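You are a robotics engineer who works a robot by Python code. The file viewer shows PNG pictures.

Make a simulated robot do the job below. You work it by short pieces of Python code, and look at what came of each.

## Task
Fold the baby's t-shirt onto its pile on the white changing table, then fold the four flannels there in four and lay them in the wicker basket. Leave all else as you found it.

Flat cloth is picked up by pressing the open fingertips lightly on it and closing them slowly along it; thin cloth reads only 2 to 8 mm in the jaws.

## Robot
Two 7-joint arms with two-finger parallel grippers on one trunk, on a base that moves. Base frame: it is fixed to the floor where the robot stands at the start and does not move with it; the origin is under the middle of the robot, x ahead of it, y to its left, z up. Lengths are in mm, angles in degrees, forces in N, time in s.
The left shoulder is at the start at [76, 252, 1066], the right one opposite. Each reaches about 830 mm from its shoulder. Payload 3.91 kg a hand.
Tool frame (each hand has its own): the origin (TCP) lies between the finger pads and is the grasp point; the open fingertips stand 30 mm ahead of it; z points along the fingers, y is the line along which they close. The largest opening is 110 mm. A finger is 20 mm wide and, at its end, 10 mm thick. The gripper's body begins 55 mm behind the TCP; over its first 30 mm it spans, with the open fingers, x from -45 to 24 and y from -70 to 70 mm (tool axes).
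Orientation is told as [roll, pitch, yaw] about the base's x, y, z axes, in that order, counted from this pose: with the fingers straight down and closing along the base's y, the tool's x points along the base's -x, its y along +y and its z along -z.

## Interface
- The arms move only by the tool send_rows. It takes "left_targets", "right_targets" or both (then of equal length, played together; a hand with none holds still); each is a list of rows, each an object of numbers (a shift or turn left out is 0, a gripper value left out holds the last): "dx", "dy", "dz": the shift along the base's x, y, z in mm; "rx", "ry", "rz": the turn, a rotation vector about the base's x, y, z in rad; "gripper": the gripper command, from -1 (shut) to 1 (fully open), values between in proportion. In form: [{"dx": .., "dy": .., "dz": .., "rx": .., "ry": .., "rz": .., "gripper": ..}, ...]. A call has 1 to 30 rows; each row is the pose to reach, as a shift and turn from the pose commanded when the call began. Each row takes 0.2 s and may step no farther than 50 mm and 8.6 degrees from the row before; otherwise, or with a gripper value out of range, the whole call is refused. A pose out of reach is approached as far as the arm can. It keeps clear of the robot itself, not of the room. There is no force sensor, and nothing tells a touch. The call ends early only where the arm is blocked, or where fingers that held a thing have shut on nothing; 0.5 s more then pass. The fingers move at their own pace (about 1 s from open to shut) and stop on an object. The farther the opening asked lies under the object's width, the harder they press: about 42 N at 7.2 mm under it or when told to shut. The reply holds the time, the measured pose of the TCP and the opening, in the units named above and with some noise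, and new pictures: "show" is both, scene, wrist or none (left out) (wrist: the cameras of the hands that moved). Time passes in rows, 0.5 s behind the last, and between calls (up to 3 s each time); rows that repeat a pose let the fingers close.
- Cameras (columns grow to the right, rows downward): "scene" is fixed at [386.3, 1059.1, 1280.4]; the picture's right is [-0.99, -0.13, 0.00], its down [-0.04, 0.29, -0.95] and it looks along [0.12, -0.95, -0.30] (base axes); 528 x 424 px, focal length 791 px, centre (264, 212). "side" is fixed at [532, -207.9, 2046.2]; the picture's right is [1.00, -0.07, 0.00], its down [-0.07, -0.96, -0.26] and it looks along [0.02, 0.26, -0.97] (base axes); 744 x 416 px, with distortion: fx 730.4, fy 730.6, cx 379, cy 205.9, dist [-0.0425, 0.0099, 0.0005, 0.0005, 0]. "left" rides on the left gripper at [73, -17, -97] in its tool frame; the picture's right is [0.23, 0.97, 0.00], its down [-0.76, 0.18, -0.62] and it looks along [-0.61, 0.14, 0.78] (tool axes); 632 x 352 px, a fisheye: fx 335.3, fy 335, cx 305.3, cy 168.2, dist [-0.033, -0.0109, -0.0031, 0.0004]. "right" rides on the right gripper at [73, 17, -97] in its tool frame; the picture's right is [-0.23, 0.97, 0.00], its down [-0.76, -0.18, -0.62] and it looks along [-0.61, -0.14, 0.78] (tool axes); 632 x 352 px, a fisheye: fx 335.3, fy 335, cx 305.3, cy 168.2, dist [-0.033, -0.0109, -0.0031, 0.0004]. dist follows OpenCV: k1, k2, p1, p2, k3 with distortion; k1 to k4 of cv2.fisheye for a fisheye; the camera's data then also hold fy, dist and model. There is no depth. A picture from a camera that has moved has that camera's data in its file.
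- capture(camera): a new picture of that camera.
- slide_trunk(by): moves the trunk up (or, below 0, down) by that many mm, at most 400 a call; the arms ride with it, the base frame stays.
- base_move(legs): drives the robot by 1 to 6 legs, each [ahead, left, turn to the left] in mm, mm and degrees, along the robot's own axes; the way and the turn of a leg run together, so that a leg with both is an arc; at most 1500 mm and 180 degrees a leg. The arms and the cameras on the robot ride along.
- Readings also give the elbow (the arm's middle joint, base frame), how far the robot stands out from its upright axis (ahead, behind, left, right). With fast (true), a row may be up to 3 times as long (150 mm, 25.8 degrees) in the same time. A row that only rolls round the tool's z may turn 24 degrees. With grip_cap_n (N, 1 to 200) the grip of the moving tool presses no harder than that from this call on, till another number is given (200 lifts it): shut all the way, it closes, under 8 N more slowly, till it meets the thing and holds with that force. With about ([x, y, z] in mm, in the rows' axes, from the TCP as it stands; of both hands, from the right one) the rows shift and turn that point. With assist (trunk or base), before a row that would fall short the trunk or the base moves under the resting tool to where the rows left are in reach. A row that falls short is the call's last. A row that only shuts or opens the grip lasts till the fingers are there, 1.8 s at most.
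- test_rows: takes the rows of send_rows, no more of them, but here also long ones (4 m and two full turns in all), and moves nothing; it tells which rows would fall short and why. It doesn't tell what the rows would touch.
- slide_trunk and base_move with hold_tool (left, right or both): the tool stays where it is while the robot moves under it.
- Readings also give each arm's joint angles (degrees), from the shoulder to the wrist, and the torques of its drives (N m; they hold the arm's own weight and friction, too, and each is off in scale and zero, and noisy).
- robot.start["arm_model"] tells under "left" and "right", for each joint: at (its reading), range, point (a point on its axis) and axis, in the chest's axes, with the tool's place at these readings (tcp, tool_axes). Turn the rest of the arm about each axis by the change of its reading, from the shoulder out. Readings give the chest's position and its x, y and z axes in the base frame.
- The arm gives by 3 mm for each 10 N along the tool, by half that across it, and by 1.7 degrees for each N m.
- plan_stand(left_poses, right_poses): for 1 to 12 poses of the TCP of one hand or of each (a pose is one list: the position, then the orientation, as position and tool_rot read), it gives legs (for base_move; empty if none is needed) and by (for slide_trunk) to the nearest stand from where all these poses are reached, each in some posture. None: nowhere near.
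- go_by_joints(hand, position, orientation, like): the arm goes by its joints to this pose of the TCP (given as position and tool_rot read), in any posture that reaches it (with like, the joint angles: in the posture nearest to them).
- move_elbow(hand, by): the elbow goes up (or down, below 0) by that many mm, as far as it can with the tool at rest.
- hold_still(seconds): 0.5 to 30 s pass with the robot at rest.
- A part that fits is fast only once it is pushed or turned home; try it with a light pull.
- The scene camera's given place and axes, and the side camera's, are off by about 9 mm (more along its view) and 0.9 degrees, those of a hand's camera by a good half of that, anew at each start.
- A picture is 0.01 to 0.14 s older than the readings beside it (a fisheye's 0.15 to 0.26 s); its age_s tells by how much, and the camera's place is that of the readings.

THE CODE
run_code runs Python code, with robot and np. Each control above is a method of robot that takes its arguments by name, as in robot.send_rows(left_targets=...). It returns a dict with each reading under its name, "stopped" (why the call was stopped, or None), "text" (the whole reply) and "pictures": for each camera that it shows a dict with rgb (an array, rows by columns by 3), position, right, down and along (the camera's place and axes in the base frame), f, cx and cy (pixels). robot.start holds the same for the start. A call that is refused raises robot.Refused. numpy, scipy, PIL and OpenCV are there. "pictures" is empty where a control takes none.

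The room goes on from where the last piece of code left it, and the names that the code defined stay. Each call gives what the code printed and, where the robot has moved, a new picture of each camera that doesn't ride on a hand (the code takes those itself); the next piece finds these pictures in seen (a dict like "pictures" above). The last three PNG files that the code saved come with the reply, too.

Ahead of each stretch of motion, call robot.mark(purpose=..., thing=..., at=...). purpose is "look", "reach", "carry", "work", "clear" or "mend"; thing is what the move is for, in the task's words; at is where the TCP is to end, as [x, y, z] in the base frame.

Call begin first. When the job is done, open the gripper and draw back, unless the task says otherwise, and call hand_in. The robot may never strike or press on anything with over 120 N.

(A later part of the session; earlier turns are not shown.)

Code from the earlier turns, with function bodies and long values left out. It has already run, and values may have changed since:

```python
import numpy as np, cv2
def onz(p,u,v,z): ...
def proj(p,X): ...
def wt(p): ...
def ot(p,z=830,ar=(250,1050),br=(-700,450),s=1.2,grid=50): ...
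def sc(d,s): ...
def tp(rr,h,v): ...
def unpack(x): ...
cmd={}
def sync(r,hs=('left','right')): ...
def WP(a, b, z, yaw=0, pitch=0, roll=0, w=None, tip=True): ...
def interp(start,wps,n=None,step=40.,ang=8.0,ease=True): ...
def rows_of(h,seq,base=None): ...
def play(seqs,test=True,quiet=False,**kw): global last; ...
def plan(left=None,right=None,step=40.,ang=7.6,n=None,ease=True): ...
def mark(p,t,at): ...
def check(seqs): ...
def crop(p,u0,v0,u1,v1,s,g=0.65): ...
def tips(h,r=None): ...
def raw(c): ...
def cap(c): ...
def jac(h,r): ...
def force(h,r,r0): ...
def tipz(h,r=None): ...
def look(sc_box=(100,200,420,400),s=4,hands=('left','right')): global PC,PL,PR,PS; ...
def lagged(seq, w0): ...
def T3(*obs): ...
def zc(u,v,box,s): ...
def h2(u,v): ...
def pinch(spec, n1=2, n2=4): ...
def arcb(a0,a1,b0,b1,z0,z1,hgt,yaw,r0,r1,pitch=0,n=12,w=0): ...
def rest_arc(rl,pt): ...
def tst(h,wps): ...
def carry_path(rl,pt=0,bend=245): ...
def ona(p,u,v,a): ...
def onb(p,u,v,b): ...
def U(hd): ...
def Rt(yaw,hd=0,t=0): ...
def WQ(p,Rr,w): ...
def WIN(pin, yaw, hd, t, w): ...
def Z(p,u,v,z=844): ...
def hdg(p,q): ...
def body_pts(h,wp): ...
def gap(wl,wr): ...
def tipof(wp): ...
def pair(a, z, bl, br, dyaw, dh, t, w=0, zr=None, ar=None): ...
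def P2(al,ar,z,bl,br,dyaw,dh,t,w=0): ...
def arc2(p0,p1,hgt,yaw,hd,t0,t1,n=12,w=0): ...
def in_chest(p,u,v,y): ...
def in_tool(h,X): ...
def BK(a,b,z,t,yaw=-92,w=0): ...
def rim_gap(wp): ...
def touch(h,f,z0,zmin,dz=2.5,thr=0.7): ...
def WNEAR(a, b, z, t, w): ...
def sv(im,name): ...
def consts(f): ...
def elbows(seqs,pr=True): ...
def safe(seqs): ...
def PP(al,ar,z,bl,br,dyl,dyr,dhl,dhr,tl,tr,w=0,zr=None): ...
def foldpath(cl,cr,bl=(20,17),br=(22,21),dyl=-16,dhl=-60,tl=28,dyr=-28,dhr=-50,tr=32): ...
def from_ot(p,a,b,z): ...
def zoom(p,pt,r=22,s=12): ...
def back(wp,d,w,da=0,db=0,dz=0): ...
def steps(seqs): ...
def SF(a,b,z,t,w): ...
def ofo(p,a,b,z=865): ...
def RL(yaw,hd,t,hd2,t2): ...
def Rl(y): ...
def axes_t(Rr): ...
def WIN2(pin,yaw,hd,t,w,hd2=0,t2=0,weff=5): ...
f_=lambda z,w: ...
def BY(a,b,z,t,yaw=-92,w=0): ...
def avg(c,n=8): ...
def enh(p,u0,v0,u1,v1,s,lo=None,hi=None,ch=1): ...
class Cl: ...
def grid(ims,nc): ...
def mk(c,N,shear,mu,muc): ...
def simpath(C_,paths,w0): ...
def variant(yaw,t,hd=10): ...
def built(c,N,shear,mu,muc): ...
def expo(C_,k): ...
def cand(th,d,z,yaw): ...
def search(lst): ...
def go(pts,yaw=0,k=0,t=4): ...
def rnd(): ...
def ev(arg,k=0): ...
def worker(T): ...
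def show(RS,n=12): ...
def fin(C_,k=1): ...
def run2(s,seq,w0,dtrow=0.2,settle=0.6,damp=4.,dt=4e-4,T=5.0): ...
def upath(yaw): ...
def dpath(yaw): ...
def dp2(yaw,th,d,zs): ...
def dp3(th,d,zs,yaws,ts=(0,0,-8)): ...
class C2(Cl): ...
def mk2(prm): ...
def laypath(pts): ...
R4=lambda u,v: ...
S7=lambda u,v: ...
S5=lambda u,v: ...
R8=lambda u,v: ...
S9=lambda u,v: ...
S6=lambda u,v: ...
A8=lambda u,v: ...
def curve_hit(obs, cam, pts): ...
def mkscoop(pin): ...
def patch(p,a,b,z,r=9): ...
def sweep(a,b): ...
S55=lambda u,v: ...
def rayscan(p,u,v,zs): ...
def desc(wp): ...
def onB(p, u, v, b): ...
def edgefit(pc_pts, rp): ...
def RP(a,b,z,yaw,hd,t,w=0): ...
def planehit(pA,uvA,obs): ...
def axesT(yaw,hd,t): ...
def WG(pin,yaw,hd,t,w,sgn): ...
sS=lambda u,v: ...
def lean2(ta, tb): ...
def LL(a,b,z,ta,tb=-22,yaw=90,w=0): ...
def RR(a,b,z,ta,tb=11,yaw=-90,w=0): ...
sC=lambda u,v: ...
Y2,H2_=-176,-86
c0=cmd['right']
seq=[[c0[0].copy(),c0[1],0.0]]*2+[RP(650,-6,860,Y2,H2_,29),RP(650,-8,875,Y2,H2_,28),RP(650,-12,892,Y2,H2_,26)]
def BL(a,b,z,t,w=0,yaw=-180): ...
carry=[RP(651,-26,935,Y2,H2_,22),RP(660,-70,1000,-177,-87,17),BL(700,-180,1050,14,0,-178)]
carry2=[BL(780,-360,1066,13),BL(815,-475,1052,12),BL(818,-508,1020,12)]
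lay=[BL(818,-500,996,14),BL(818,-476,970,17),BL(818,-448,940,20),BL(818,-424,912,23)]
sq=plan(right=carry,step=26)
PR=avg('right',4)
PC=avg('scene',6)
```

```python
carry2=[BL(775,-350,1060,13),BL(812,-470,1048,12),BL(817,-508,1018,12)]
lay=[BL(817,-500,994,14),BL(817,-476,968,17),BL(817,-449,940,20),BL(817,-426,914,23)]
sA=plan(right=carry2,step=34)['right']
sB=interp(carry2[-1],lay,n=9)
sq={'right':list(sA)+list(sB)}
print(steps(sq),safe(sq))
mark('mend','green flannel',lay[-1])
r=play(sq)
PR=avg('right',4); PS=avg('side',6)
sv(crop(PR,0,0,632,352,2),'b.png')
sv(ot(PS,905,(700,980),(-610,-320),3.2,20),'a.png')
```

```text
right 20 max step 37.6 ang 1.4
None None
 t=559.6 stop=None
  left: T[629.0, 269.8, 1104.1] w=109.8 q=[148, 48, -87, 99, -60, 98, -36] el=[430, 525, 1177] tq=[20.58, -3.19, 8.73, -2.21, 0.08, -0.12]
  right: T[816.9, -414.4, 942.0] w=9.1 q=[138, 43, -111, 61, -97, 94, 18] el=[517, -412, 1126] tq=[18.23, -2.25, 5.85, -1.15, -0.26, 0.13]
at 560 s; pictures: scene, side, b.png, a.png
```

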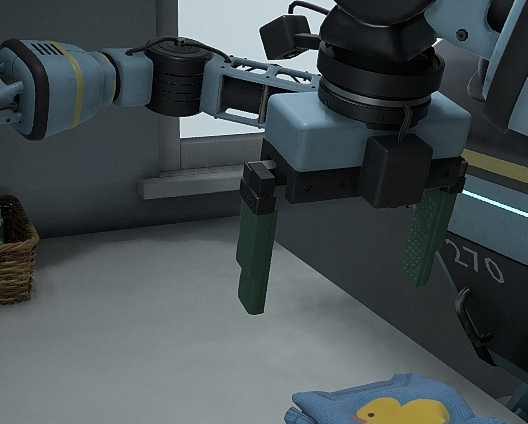

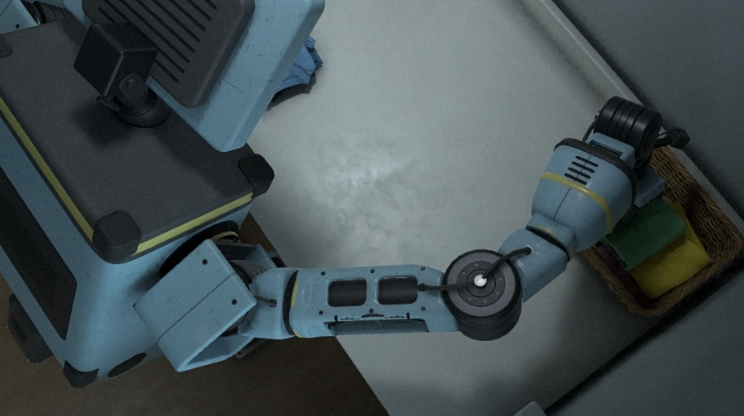

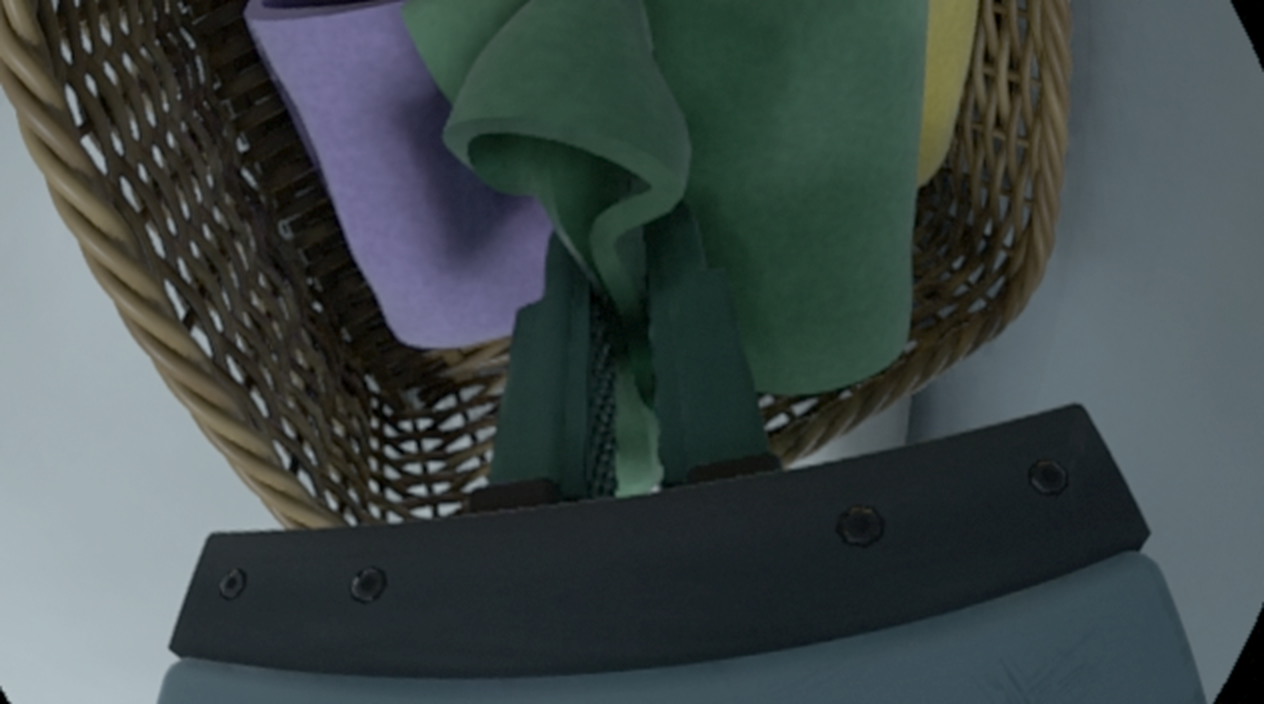

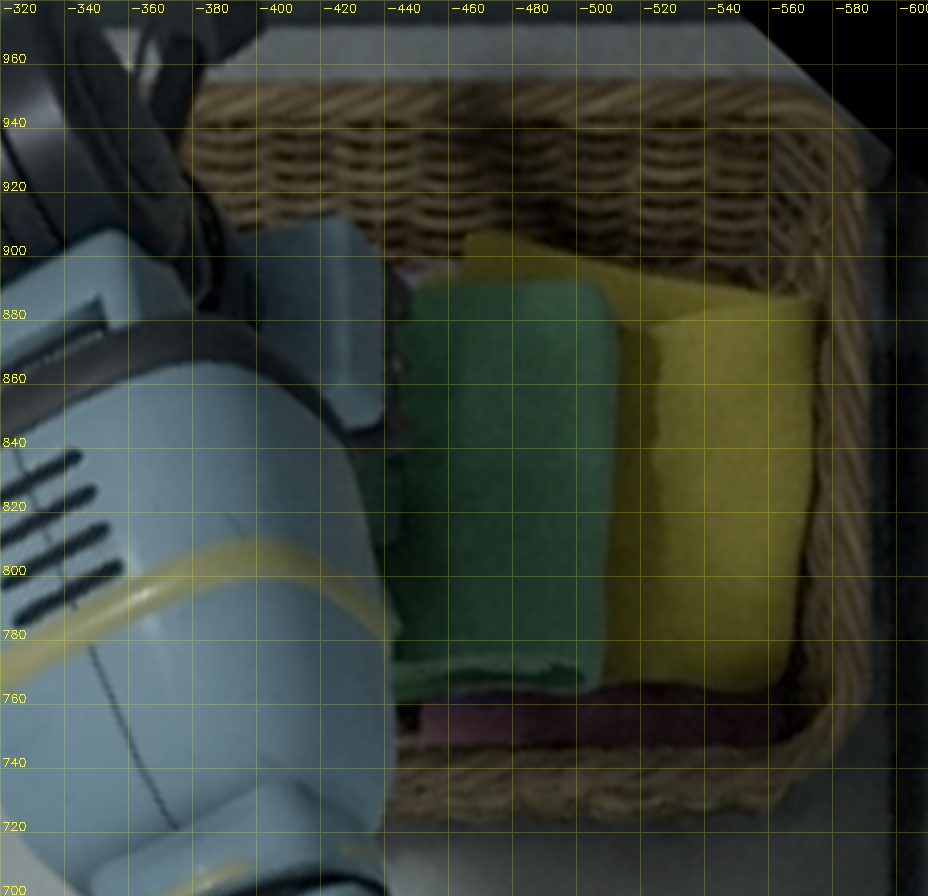

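```python
rel=[BL(817,-418,907,25,0),BL(817,-414,905,26,14),BL(817,-408,905,24,24),BL(817,-399,906,21,27),BL(817,-391,908,16,25),BL(817,-384,911,11,20),BL(817,-382,922,8,20),BL(817,-386,945,6,24),BL(816,-392,975,5,36)]
print([rim_gap(w) for w in rel]); print(steps({'right':rel}),safe({'right':rel}))
```

```text
[29, 28, 21, 14, 12, 10, 10, 20, 44]
right 9 max step 30.8 ang 5.0
None None
at 560 s; pictures: none, as the robot has not moved
```

```python
mark('mend','green flannel',rel[-1])
r=play({'right':rel})
PR=avg('right',5); PS=avg('side',6)
sv(crop(PR,0,0,632,352,2),'b.png')
sv(enh(PR,180,0,500,260,3.5),'c.png')
```

```text
t=562.0 stop=None
  left: T[629.2, 269.8, 1104.0] w=109.8 q=[148, 48, -87, 99, -60, 98, -36] el=[430, 525, 1177] tq=[20.18, -2.98, 8.84, -2.23, 0.15, -0.15]
  right: T[815.7, -389.9, 1005.5] w=36.1 q=[140, 43, -102, 53, -85, 100, 12] el=[513, -411, 1143] tq=[17.62, -3.49, 4.82, -0.5, -0.24, -0.06]
at 562 s; pictures: scene, side, b.png, c.png
```

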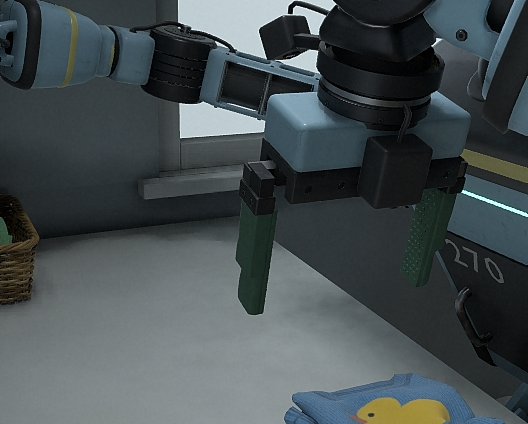

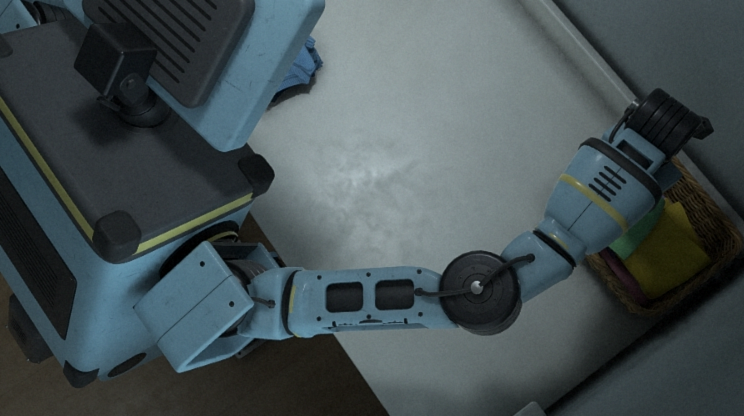

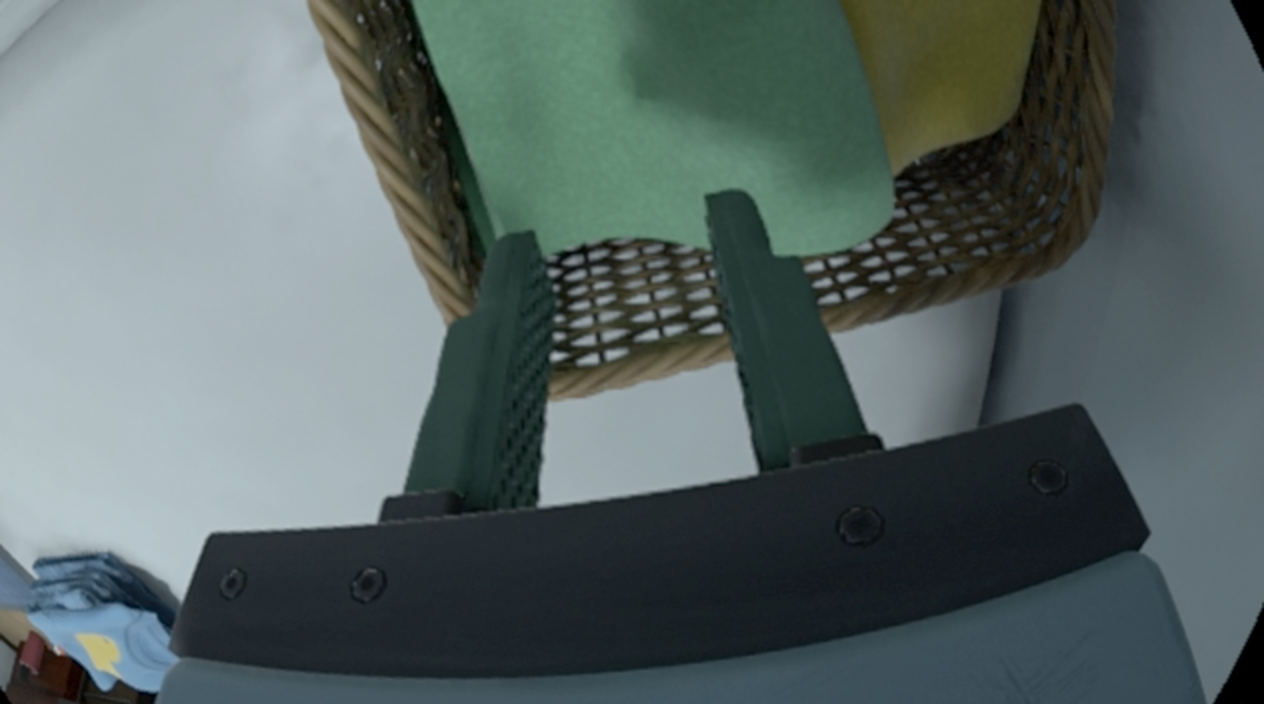

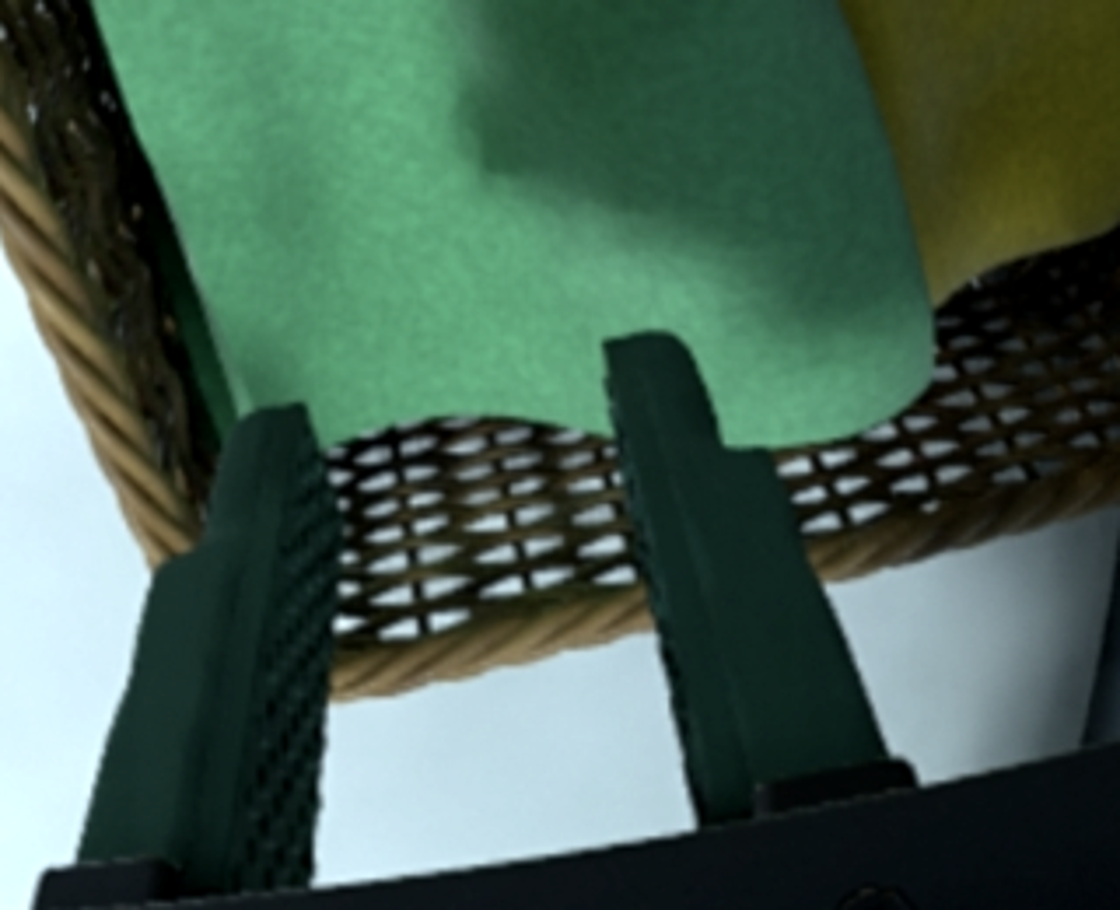

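```python
out=[RP(790,-375,1030,-160,-70,6,65),RP(700,-310,1068,-108,-40,10,100),RP(610,-240,1075,-62,-30,12,110)]
sq=plan(right=out,step=36)
print(len(sq['right']),safe(sq))
mark('clear','green flannel',out[-1])
r=play(sq)
PR=avg('right',8); PS=avg('side',12); PC=avg('scene',5)
sv(ot(PS,905,(700,980),(-610,-320),3.2,20),'a.png')
sv(crop(PR,0,0,632,352,2),'b.png')
sv(enh(PS,545,120,744,325,5),'c.png')
```

```text
16 None
 t=565.8 stop=None
  left: T[629.0, 269.8, 1104.0] w=109.8 q=[148, 48, -87, 99, -59, 98, -36] el=[430, 524, 1176] tq=[19.71, -2.47, 8.99, -2.45, 0.11, -0.16]
  right: T[604.1, -236.5, 1104.3] w=109.8 q=[157, 57, -90, 116, -72, 108, -55] el=[433, -473, 1184] tq=[11.25, -3.91, 6.24, -2.72, -0.22, 0.11]
at 566 s; pictures: scene, side, a.png, b.png, c.png
```

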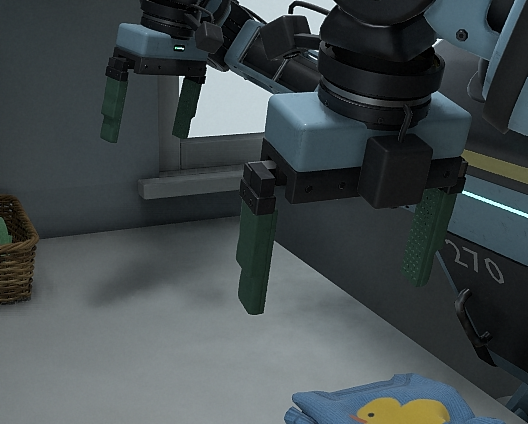

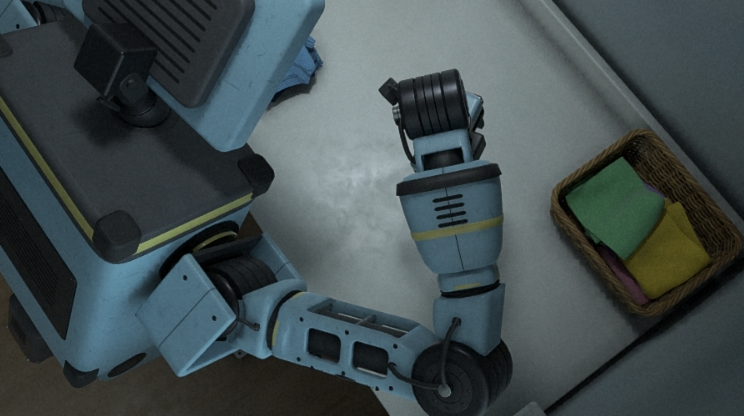

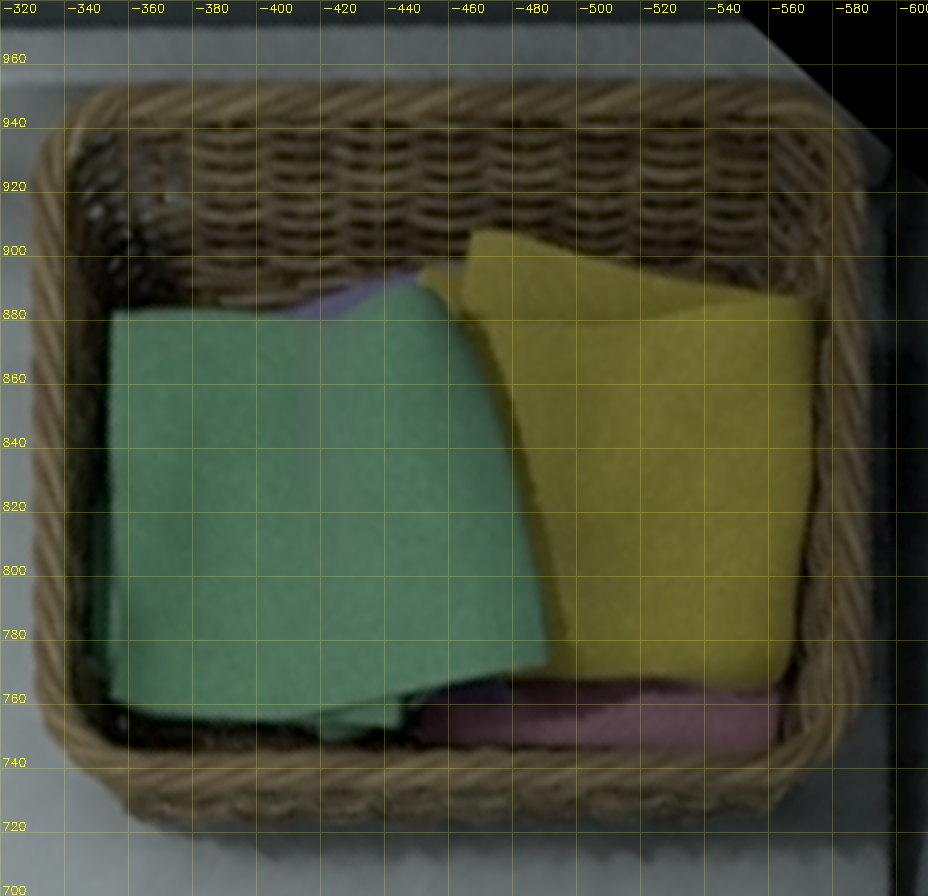

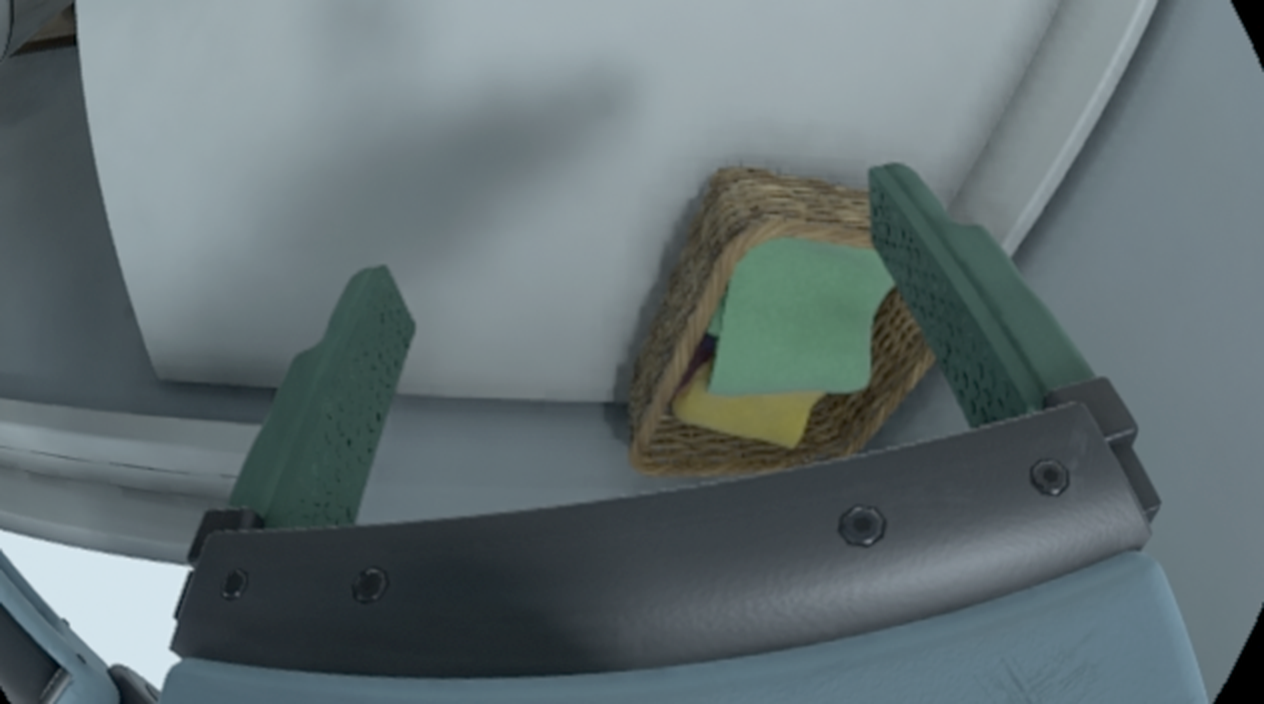

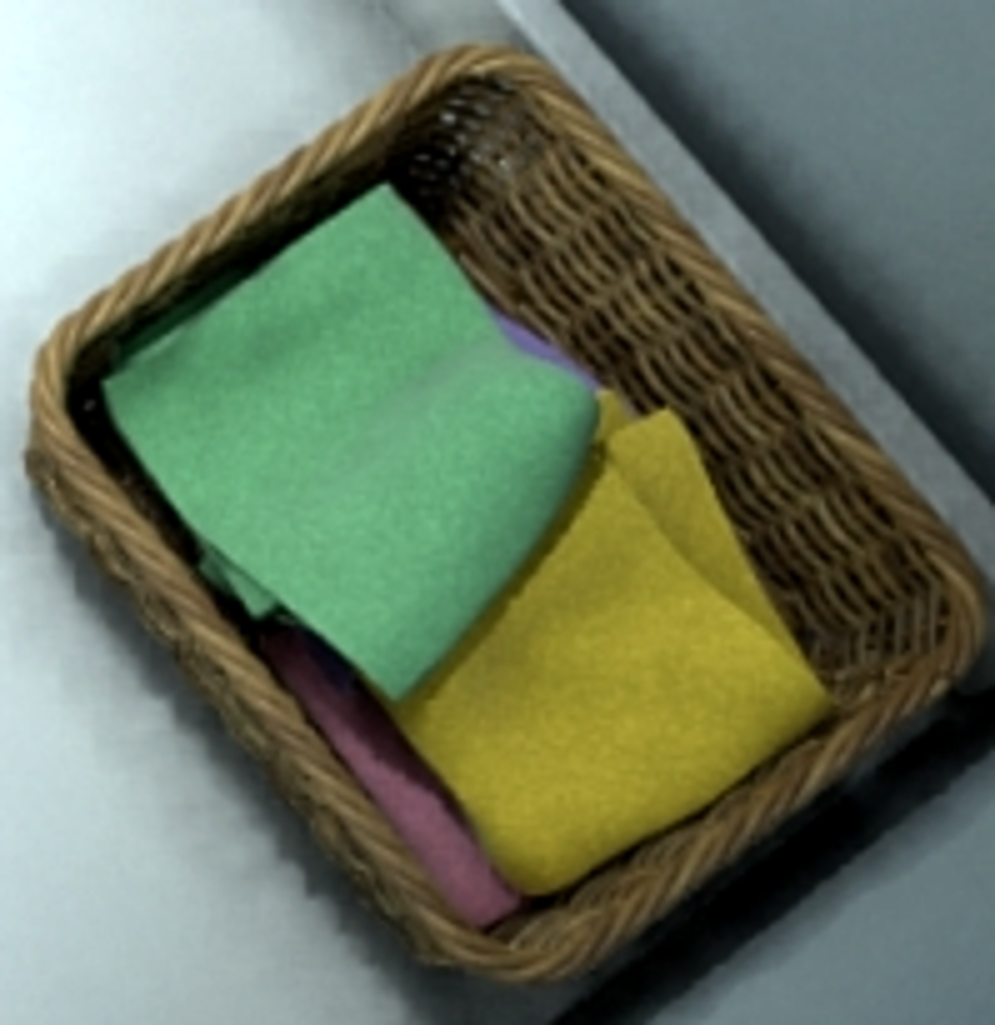

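```python
PS=avg('side',16); PR=avg('right',12); PC=avg('scene',12)
sv(enh(PS,560,185,635,270,12,5,110),'a.png')
sv(enh(PR,325,100,455,225,8),'b.png')
sv(enh(PC,0,185,50,260,12),'c.png')
```

```text
at 566 s; pictures: a.png, b.png, c.png
```

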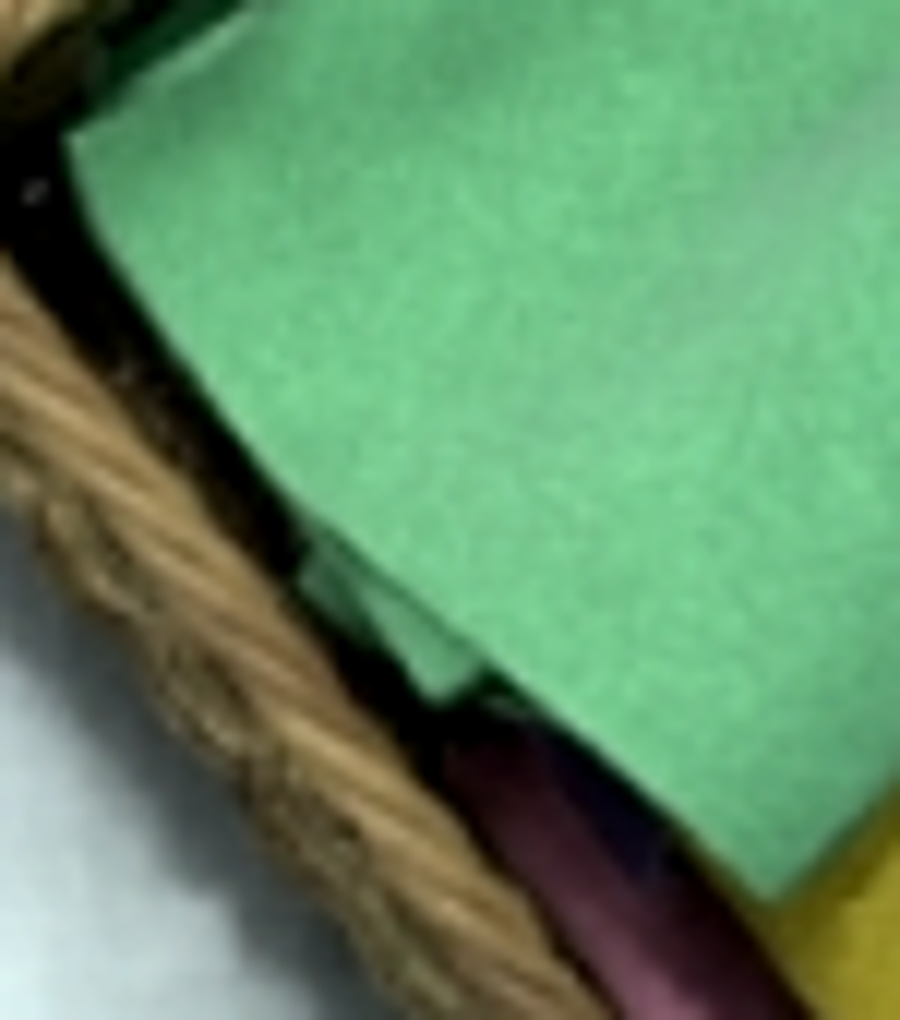

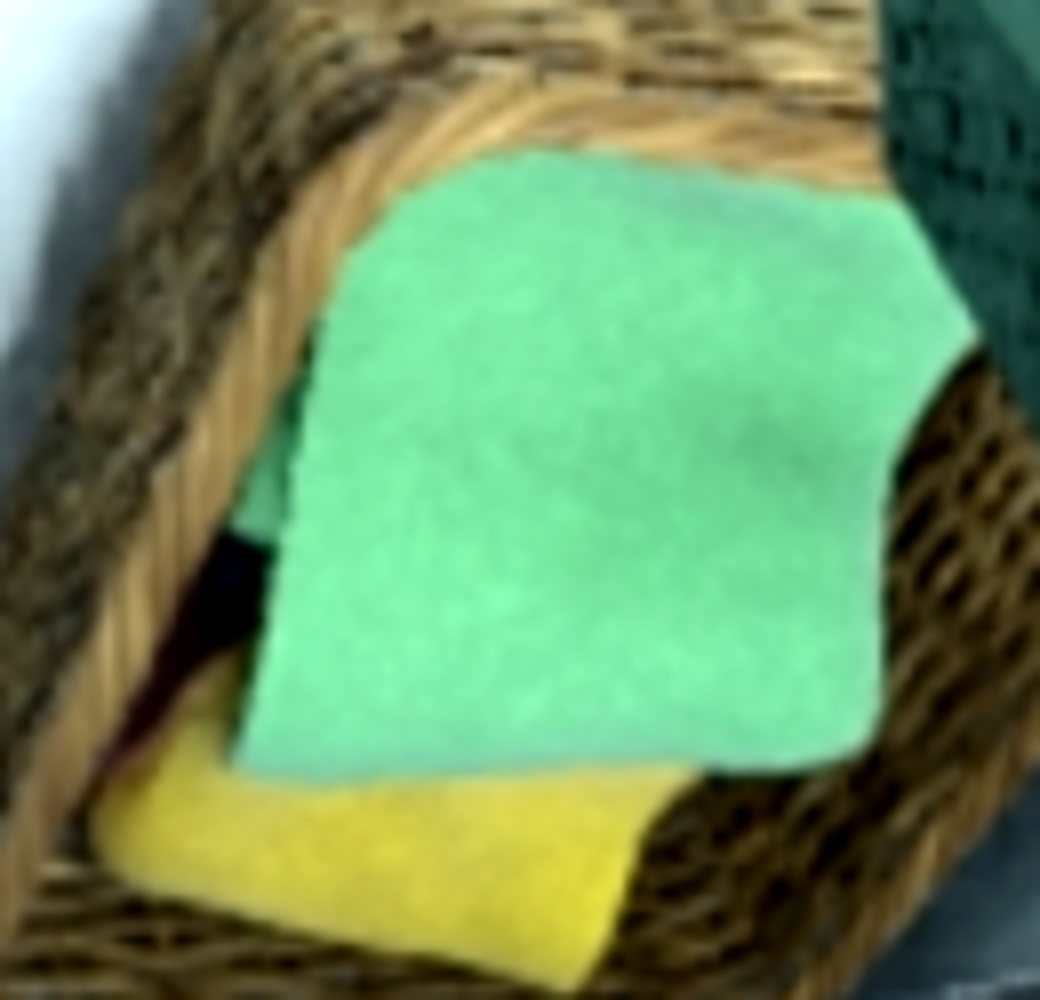

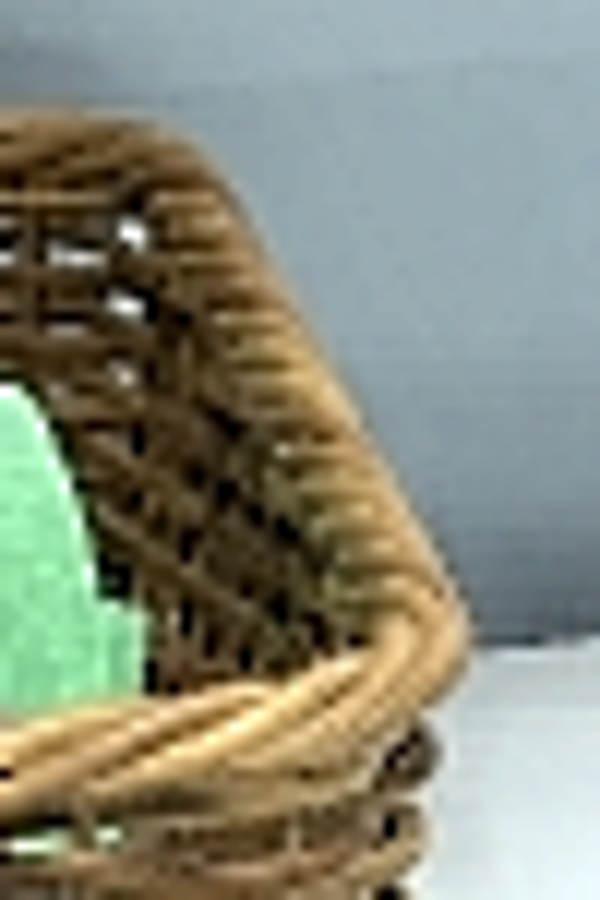

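```python
sS=lambda u,v:(PS,560+u/12,185+v/12); sR=lambda u,v:(PR,325+u/8,100+v/8); sC=lambda u,v:(PC,u/12,185+v/12)
print('peep1'); T3(sS(435,700),sR(230,532)); T3(sS(435,700),sC(147,603))
print('nose near'); T3(sS(770,905),sR(233,775)); T3(sS(770,905),sC(15,385))
s5=lambda u,v:(PS,545+u/5,120+v/5)
print('nose far'); T3(s5(597,395),sR(868,748))
print('open edge (side plane x wrist)'); planehit(PS,[sS(310,520),sS(770,905)],[sR(*q) for q in [(233,775),(258,660),(280,540),(300,430),(320,320)]])
print('closed edge'); planehit(PS,[s5(385,185),s5(495,320)],[sR(*q) for q in [(978,335),(930,390),(895,460),(885,560)]])
```

```text
peep1
[ 758.7 -444.6  895.5] [1.4, 1.4]
[ 752.7 -444.7  902.9] [1.9, 1.9]
nose near
[ 773.2 -491.4  910.3] [2.4, 2.4]
[ 763.3 -490.9  918.4] [4.2, 4.2]
nose far
[ 881.7 -450.4  932.7] [3.4, 3.4]
open edge (side plane x wrist)
[ 745.1 -442.7  950.2]
[ 743.7 -423.9  942.9]
[ 744.9 -409.9  931. ]
[ 745.7 -396.5  920.8]
[ 746.1 -382.5  911.5]
closed edge
[ 886.  -380.3  894.8]
[ 887.5 -397.4  891.3]
[ 885.1 -411.   896.3]
[ 875.1 -416.3  917.4]
at 566 s; pictures: none, as the robot has not moved
```

```python
app=[RP(670,-330,1045,-42,-10,14,90),RP(742,-415,978,-22,0,16,70)]
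sq=plan(right=app,step=34)
print(len(sq['right']),safe(sq),rim_gap(app[-1]))
check(sq)
```

```text
8 None 41
right 8 err 0.0 q [143, 70, -96, 92, -89, 89, -134] elbow b -514.0 -483.0 z 1113.0 end [ 399. -514. 1113.]
every row is in reach
at 566 s; pictures: scene, side
```

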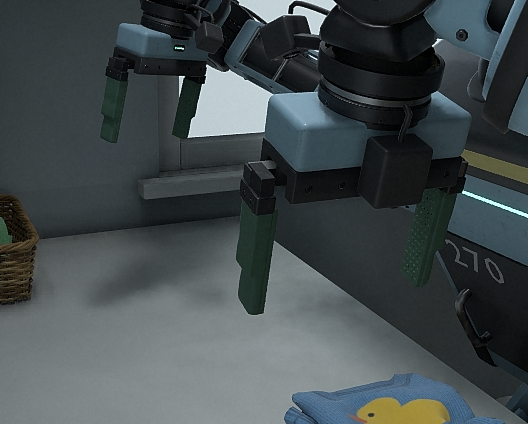

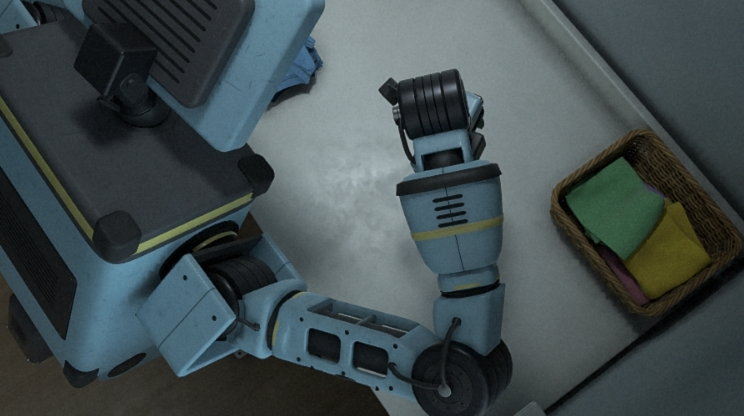

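```python
app=[RP(670,-335,1045,-36,-10,14,90),RP(745,-425,978,-10,0,16,70)]
sq=plan(right=app,step=34)
print(safe(sq))
mark('mend','green flannel',app[-1])
r=play(sq)
PR=avg('right',12)
sv(crop(PR,0,0,632,352,2),'a.png')
sv(crop(PR,190,0,470,200,4.5,0.45),'b.png')
```

```text
None
 t=567.9 stop=None
  left: T[629.1, 269.8, 1104.1] w=109.8 q=[148, 48, -87, 99, -60, 98, -36] el=[431, 524, 1177] tq=[20.61, -3.32, 8.17, -2.48, 0.14, -0.13]
  right: T[737.4, -425.5, 1006.8] w=69.9 q=[140, 70, -92, 90, -90, 90, -148] el=[400, -514, 1108] tq=[12.83, -3.39, 7.51, -0.19, -0.18, -0.37]
at 568 s; pictures: scene, side, a.png, b.png
```

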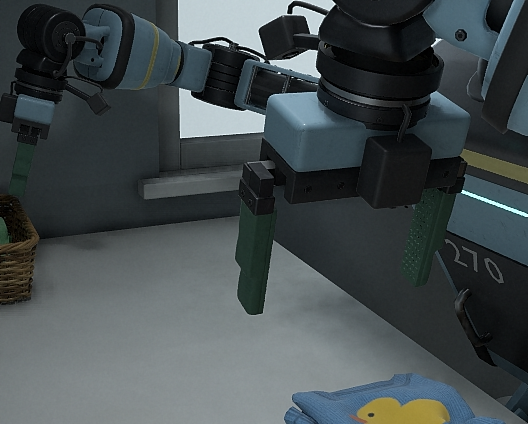

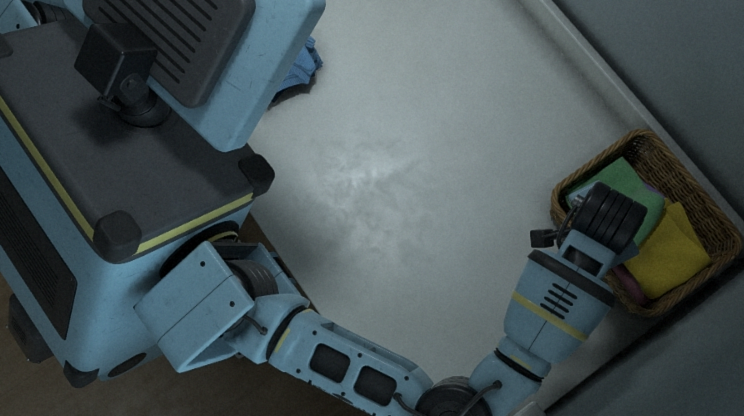

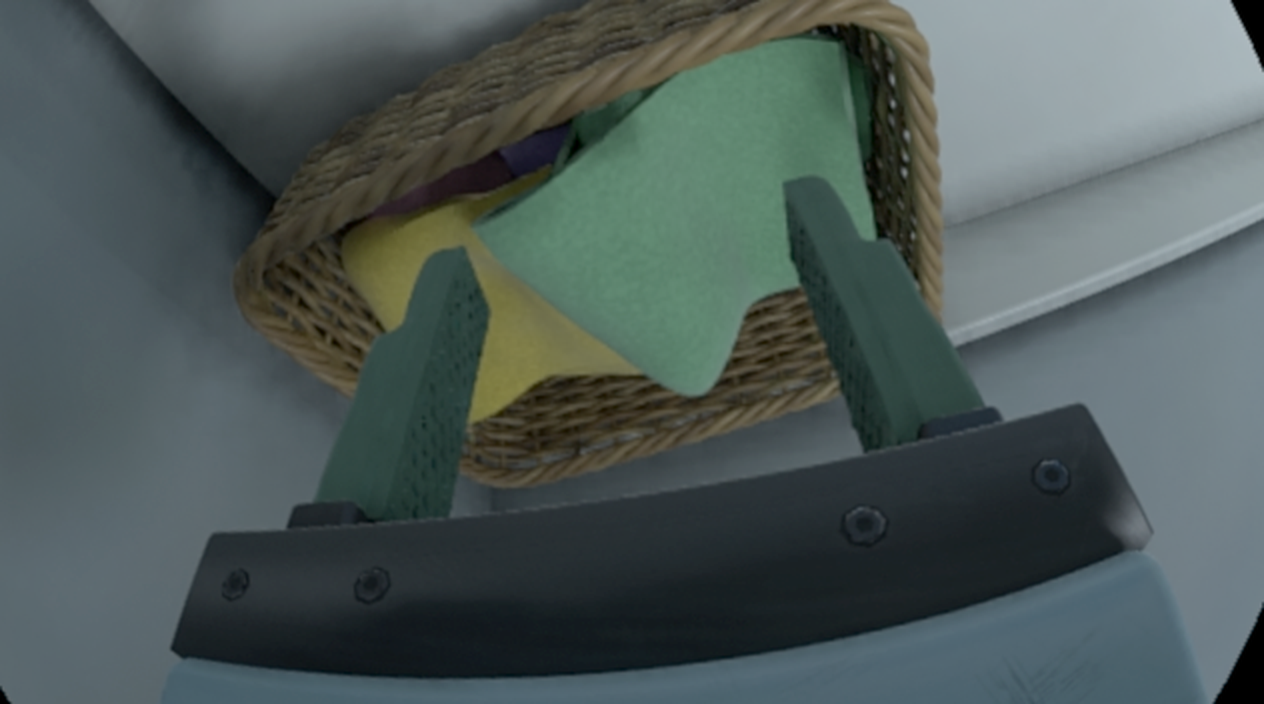

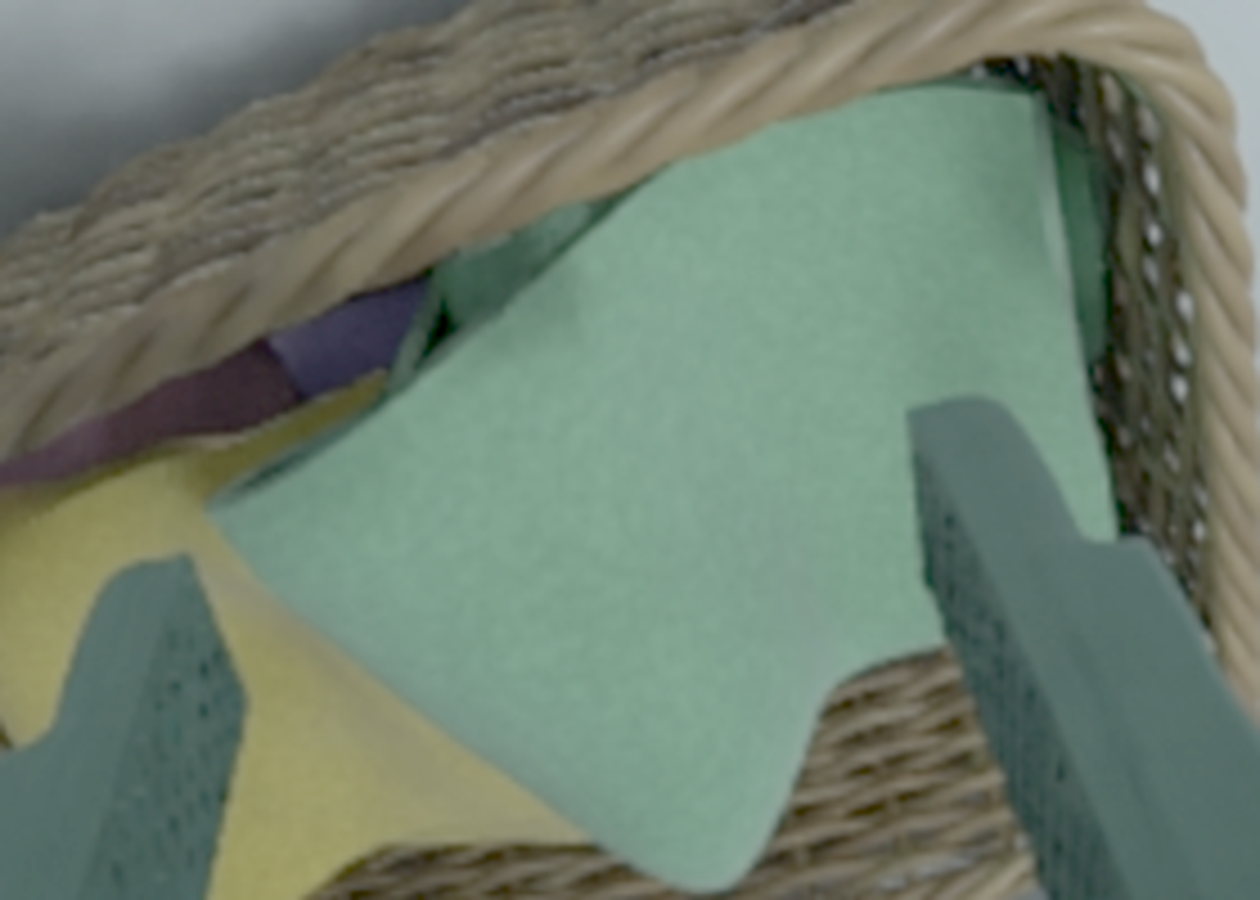

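```python
PRn=PR
sR=lambda u,v:(PRn,190+u/4.5,v/4.5)
print('top corner'); T3(sS(68,138),sR(1035,97))
print('nose near'); T3(sS(770,905),sR(208,510))
print('nose far'); T3(s5(597,395),sR(690,890))
print('peep'); T3(sS(435,700),sR(437,285))
print('l3 corner'); T3(sS(85,75),sR(1088,135))
def curve_z(side_pts,wr_pts):
    W=np.array([[q[1],q[2]] for q in wr_pts])
    for c in side_pts:
        best=None
        for z in np.arange(870,960,0.5):
            P_=onz(*c,z); uv=np.array(proj(PRn,P_)[:2])
            d=min(np.linalg.norm(uv-(W[i]+np.clip(np.dot(uv-W[i],W[i+1]-W[i])/np.dot(W[i+1]-W[i],W[i+1]-W[i]),0,1)*(W[i+1]-W[i]))) for i in range(len(W)-1))
            if best is None or d<best[0]: best=(d,np.round(wt(P_),0))
        print(np.round(best[0],1),best[1])
print('open edge')
curve_z([sS(*q) for q in [(68,138),(100,240),(190,385),(290,510),(400,600),(500,680),(620,775),(770,905)]],[sR(*q) for q in [(1035,97),(920,85),(800,115),(670,165),(580,240),(500,315),(390,400),(300,460),(208,510)]])
print('closed edge')
curve_z([s5(*q) for q in [(385,185),(430,240),(470,290),(495,322),(520,348),(560,368)]],[sR(*q) for q in [(1125,600),(945,645),(880,660),(830,690),(800,770),(760,860),(720,890)]])
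```

```text
top corner
[ 757.3 -355.6  917.2] [1.8, 1.8]
nose near
[ 773.8 -489.2  911.7] [4.4, 4.4]
nose far
[ 874.8 -448.9  942.6] [3.5, 3.5]
peep
[ 755.3 -441.9  908.9] [4.1, 4.1]
l3 corner
[ 763.3 -350.3  920.7] [1.9, 1.9]
open edge
0.1 [ 763. -356.  904.]
0.0 [ 758. -370.  904.]
0.1 [ 753. -393.  910.]
0.1 [ 747. -414.  928.]
0.0 [ 746. -432.  940.]
0.1 [ 749. -448.  943.]
0.1 [ 755. -467.  939.]
12.7 [ 771. -492.  909.]
closed edge
0.1 [ 880. -357.  909.]
0.2 [ 881. -380.  906.]
0.1 [ 882. -401.  903.]
0.0 [ 875. -414.  916.]
0.1 [ 863. -427.  944.]
0.6 [ 866. -439.  950.]
at 568 s; pictures: none, as the robot has not moved
```

```python
def BM(a,b,z,t,w=0,yaw=-180): return RP(a,b,z,yaw,yaw-90,t,w)   # fingers point to +b
app=[RP(770,-415,985,-65,20,12,60),RP(800,-398,975,-125,60,12,50),BM(815,-381,946,14,44)]
sq=plan(right=app,step=30,ang=8.2)
print(len(sq['right']),safe(sq),min(rim_gap(w) for w in sq['right']), rim_gap(BM(815,-379,890,14,44)))
check(sq)
```

```text
22 None 23 -3
right 22 err 0.0 q [134, 46, -96, 47, -72, 97, 5] elbow b -511.0 -424.0 z 1110.0 end [ 510. -424. 1116.]
every row is in reach
at 568 s; pictures: scene, side
```

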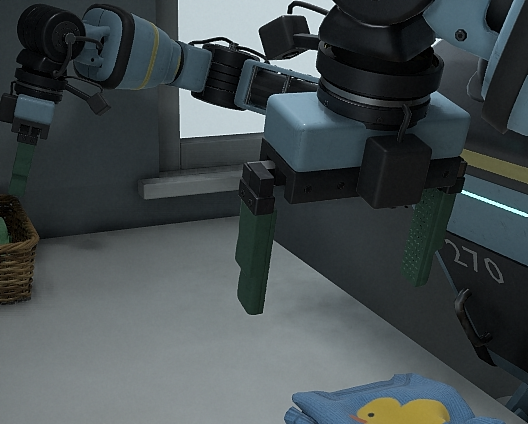

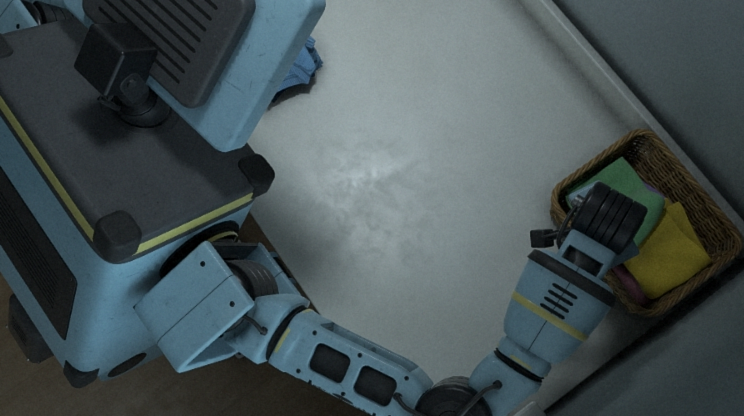

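```python
mark('mend','green flannel',app[-1])
r=play(sq)
PR=avg('right',10); PS=avg('side',6)
sv(crop(PR,0,0,632,352,2),'a.png')
sv(crop(PR,150,0,430,220,4.5,0.5),'b.png')
sv(enh(PS,545,120,744,325,4),'c.png')
```

```text
Traceback (most recent call last):
  File "code300", line 2, in <module>
    r=play(sq)
  File "code10", line 43, in play
    r=robot.send_rows(**args,**kw)
Refused: row 10 steps farther than a row can; nothing moved
at 568 s; pictures: scene, side
```

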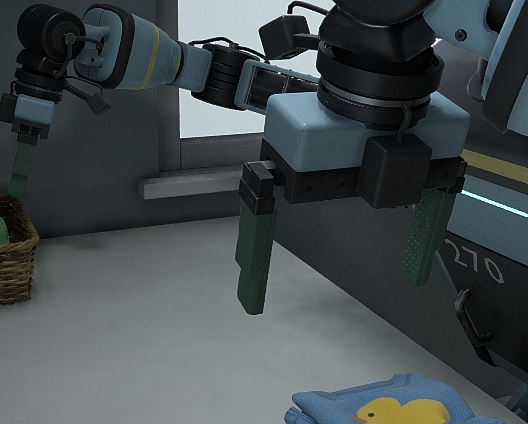

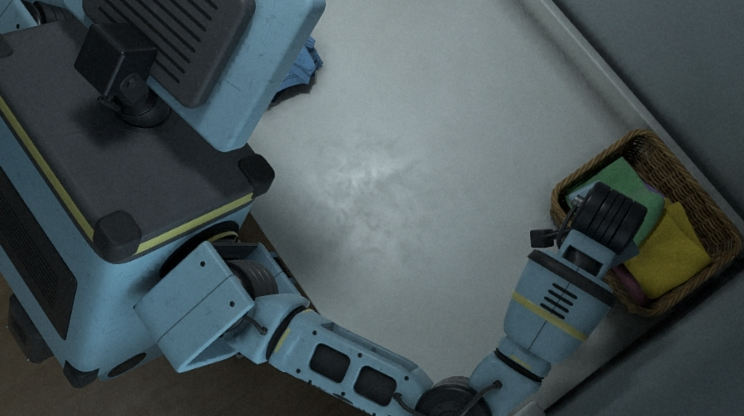

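```python
sq=plan(right=app,step=30,ang=7.4); steps(sq)
r=play(sq)
PR=avg('right',10); PS=avg('side',6)
sv(crop(PR,0,0,632,352,2),'a.png')
sv(crop(PR,150,0,430,220,4.5,0.5),'b.png')
sv(enh(PS,545,120,744,325,4),'c.png')
```

```text
right 24 max step 5.2 ang 8.0
 t=573.2 stop=None
  left: T[629.1, 269.9, 1104.1] w=109.8 q=[148, 48, -87, 99, -60, 98, -36] el=[431, 524, 1177] tq=[20.49, -3.14, 9.11, -2.32, 0.12, -0.13]
  right: T[815.1, -388.7, 974.8] w=44.8 q=[134, 46, -97, 47, -71, 96, 5] el=[510, -424, 1117] tq=[18.31, -2.67, 4.99, 0.2, 0.12, -0.11]
at 573 s; pictures: scene, side, a.png, b.png, c.png
```

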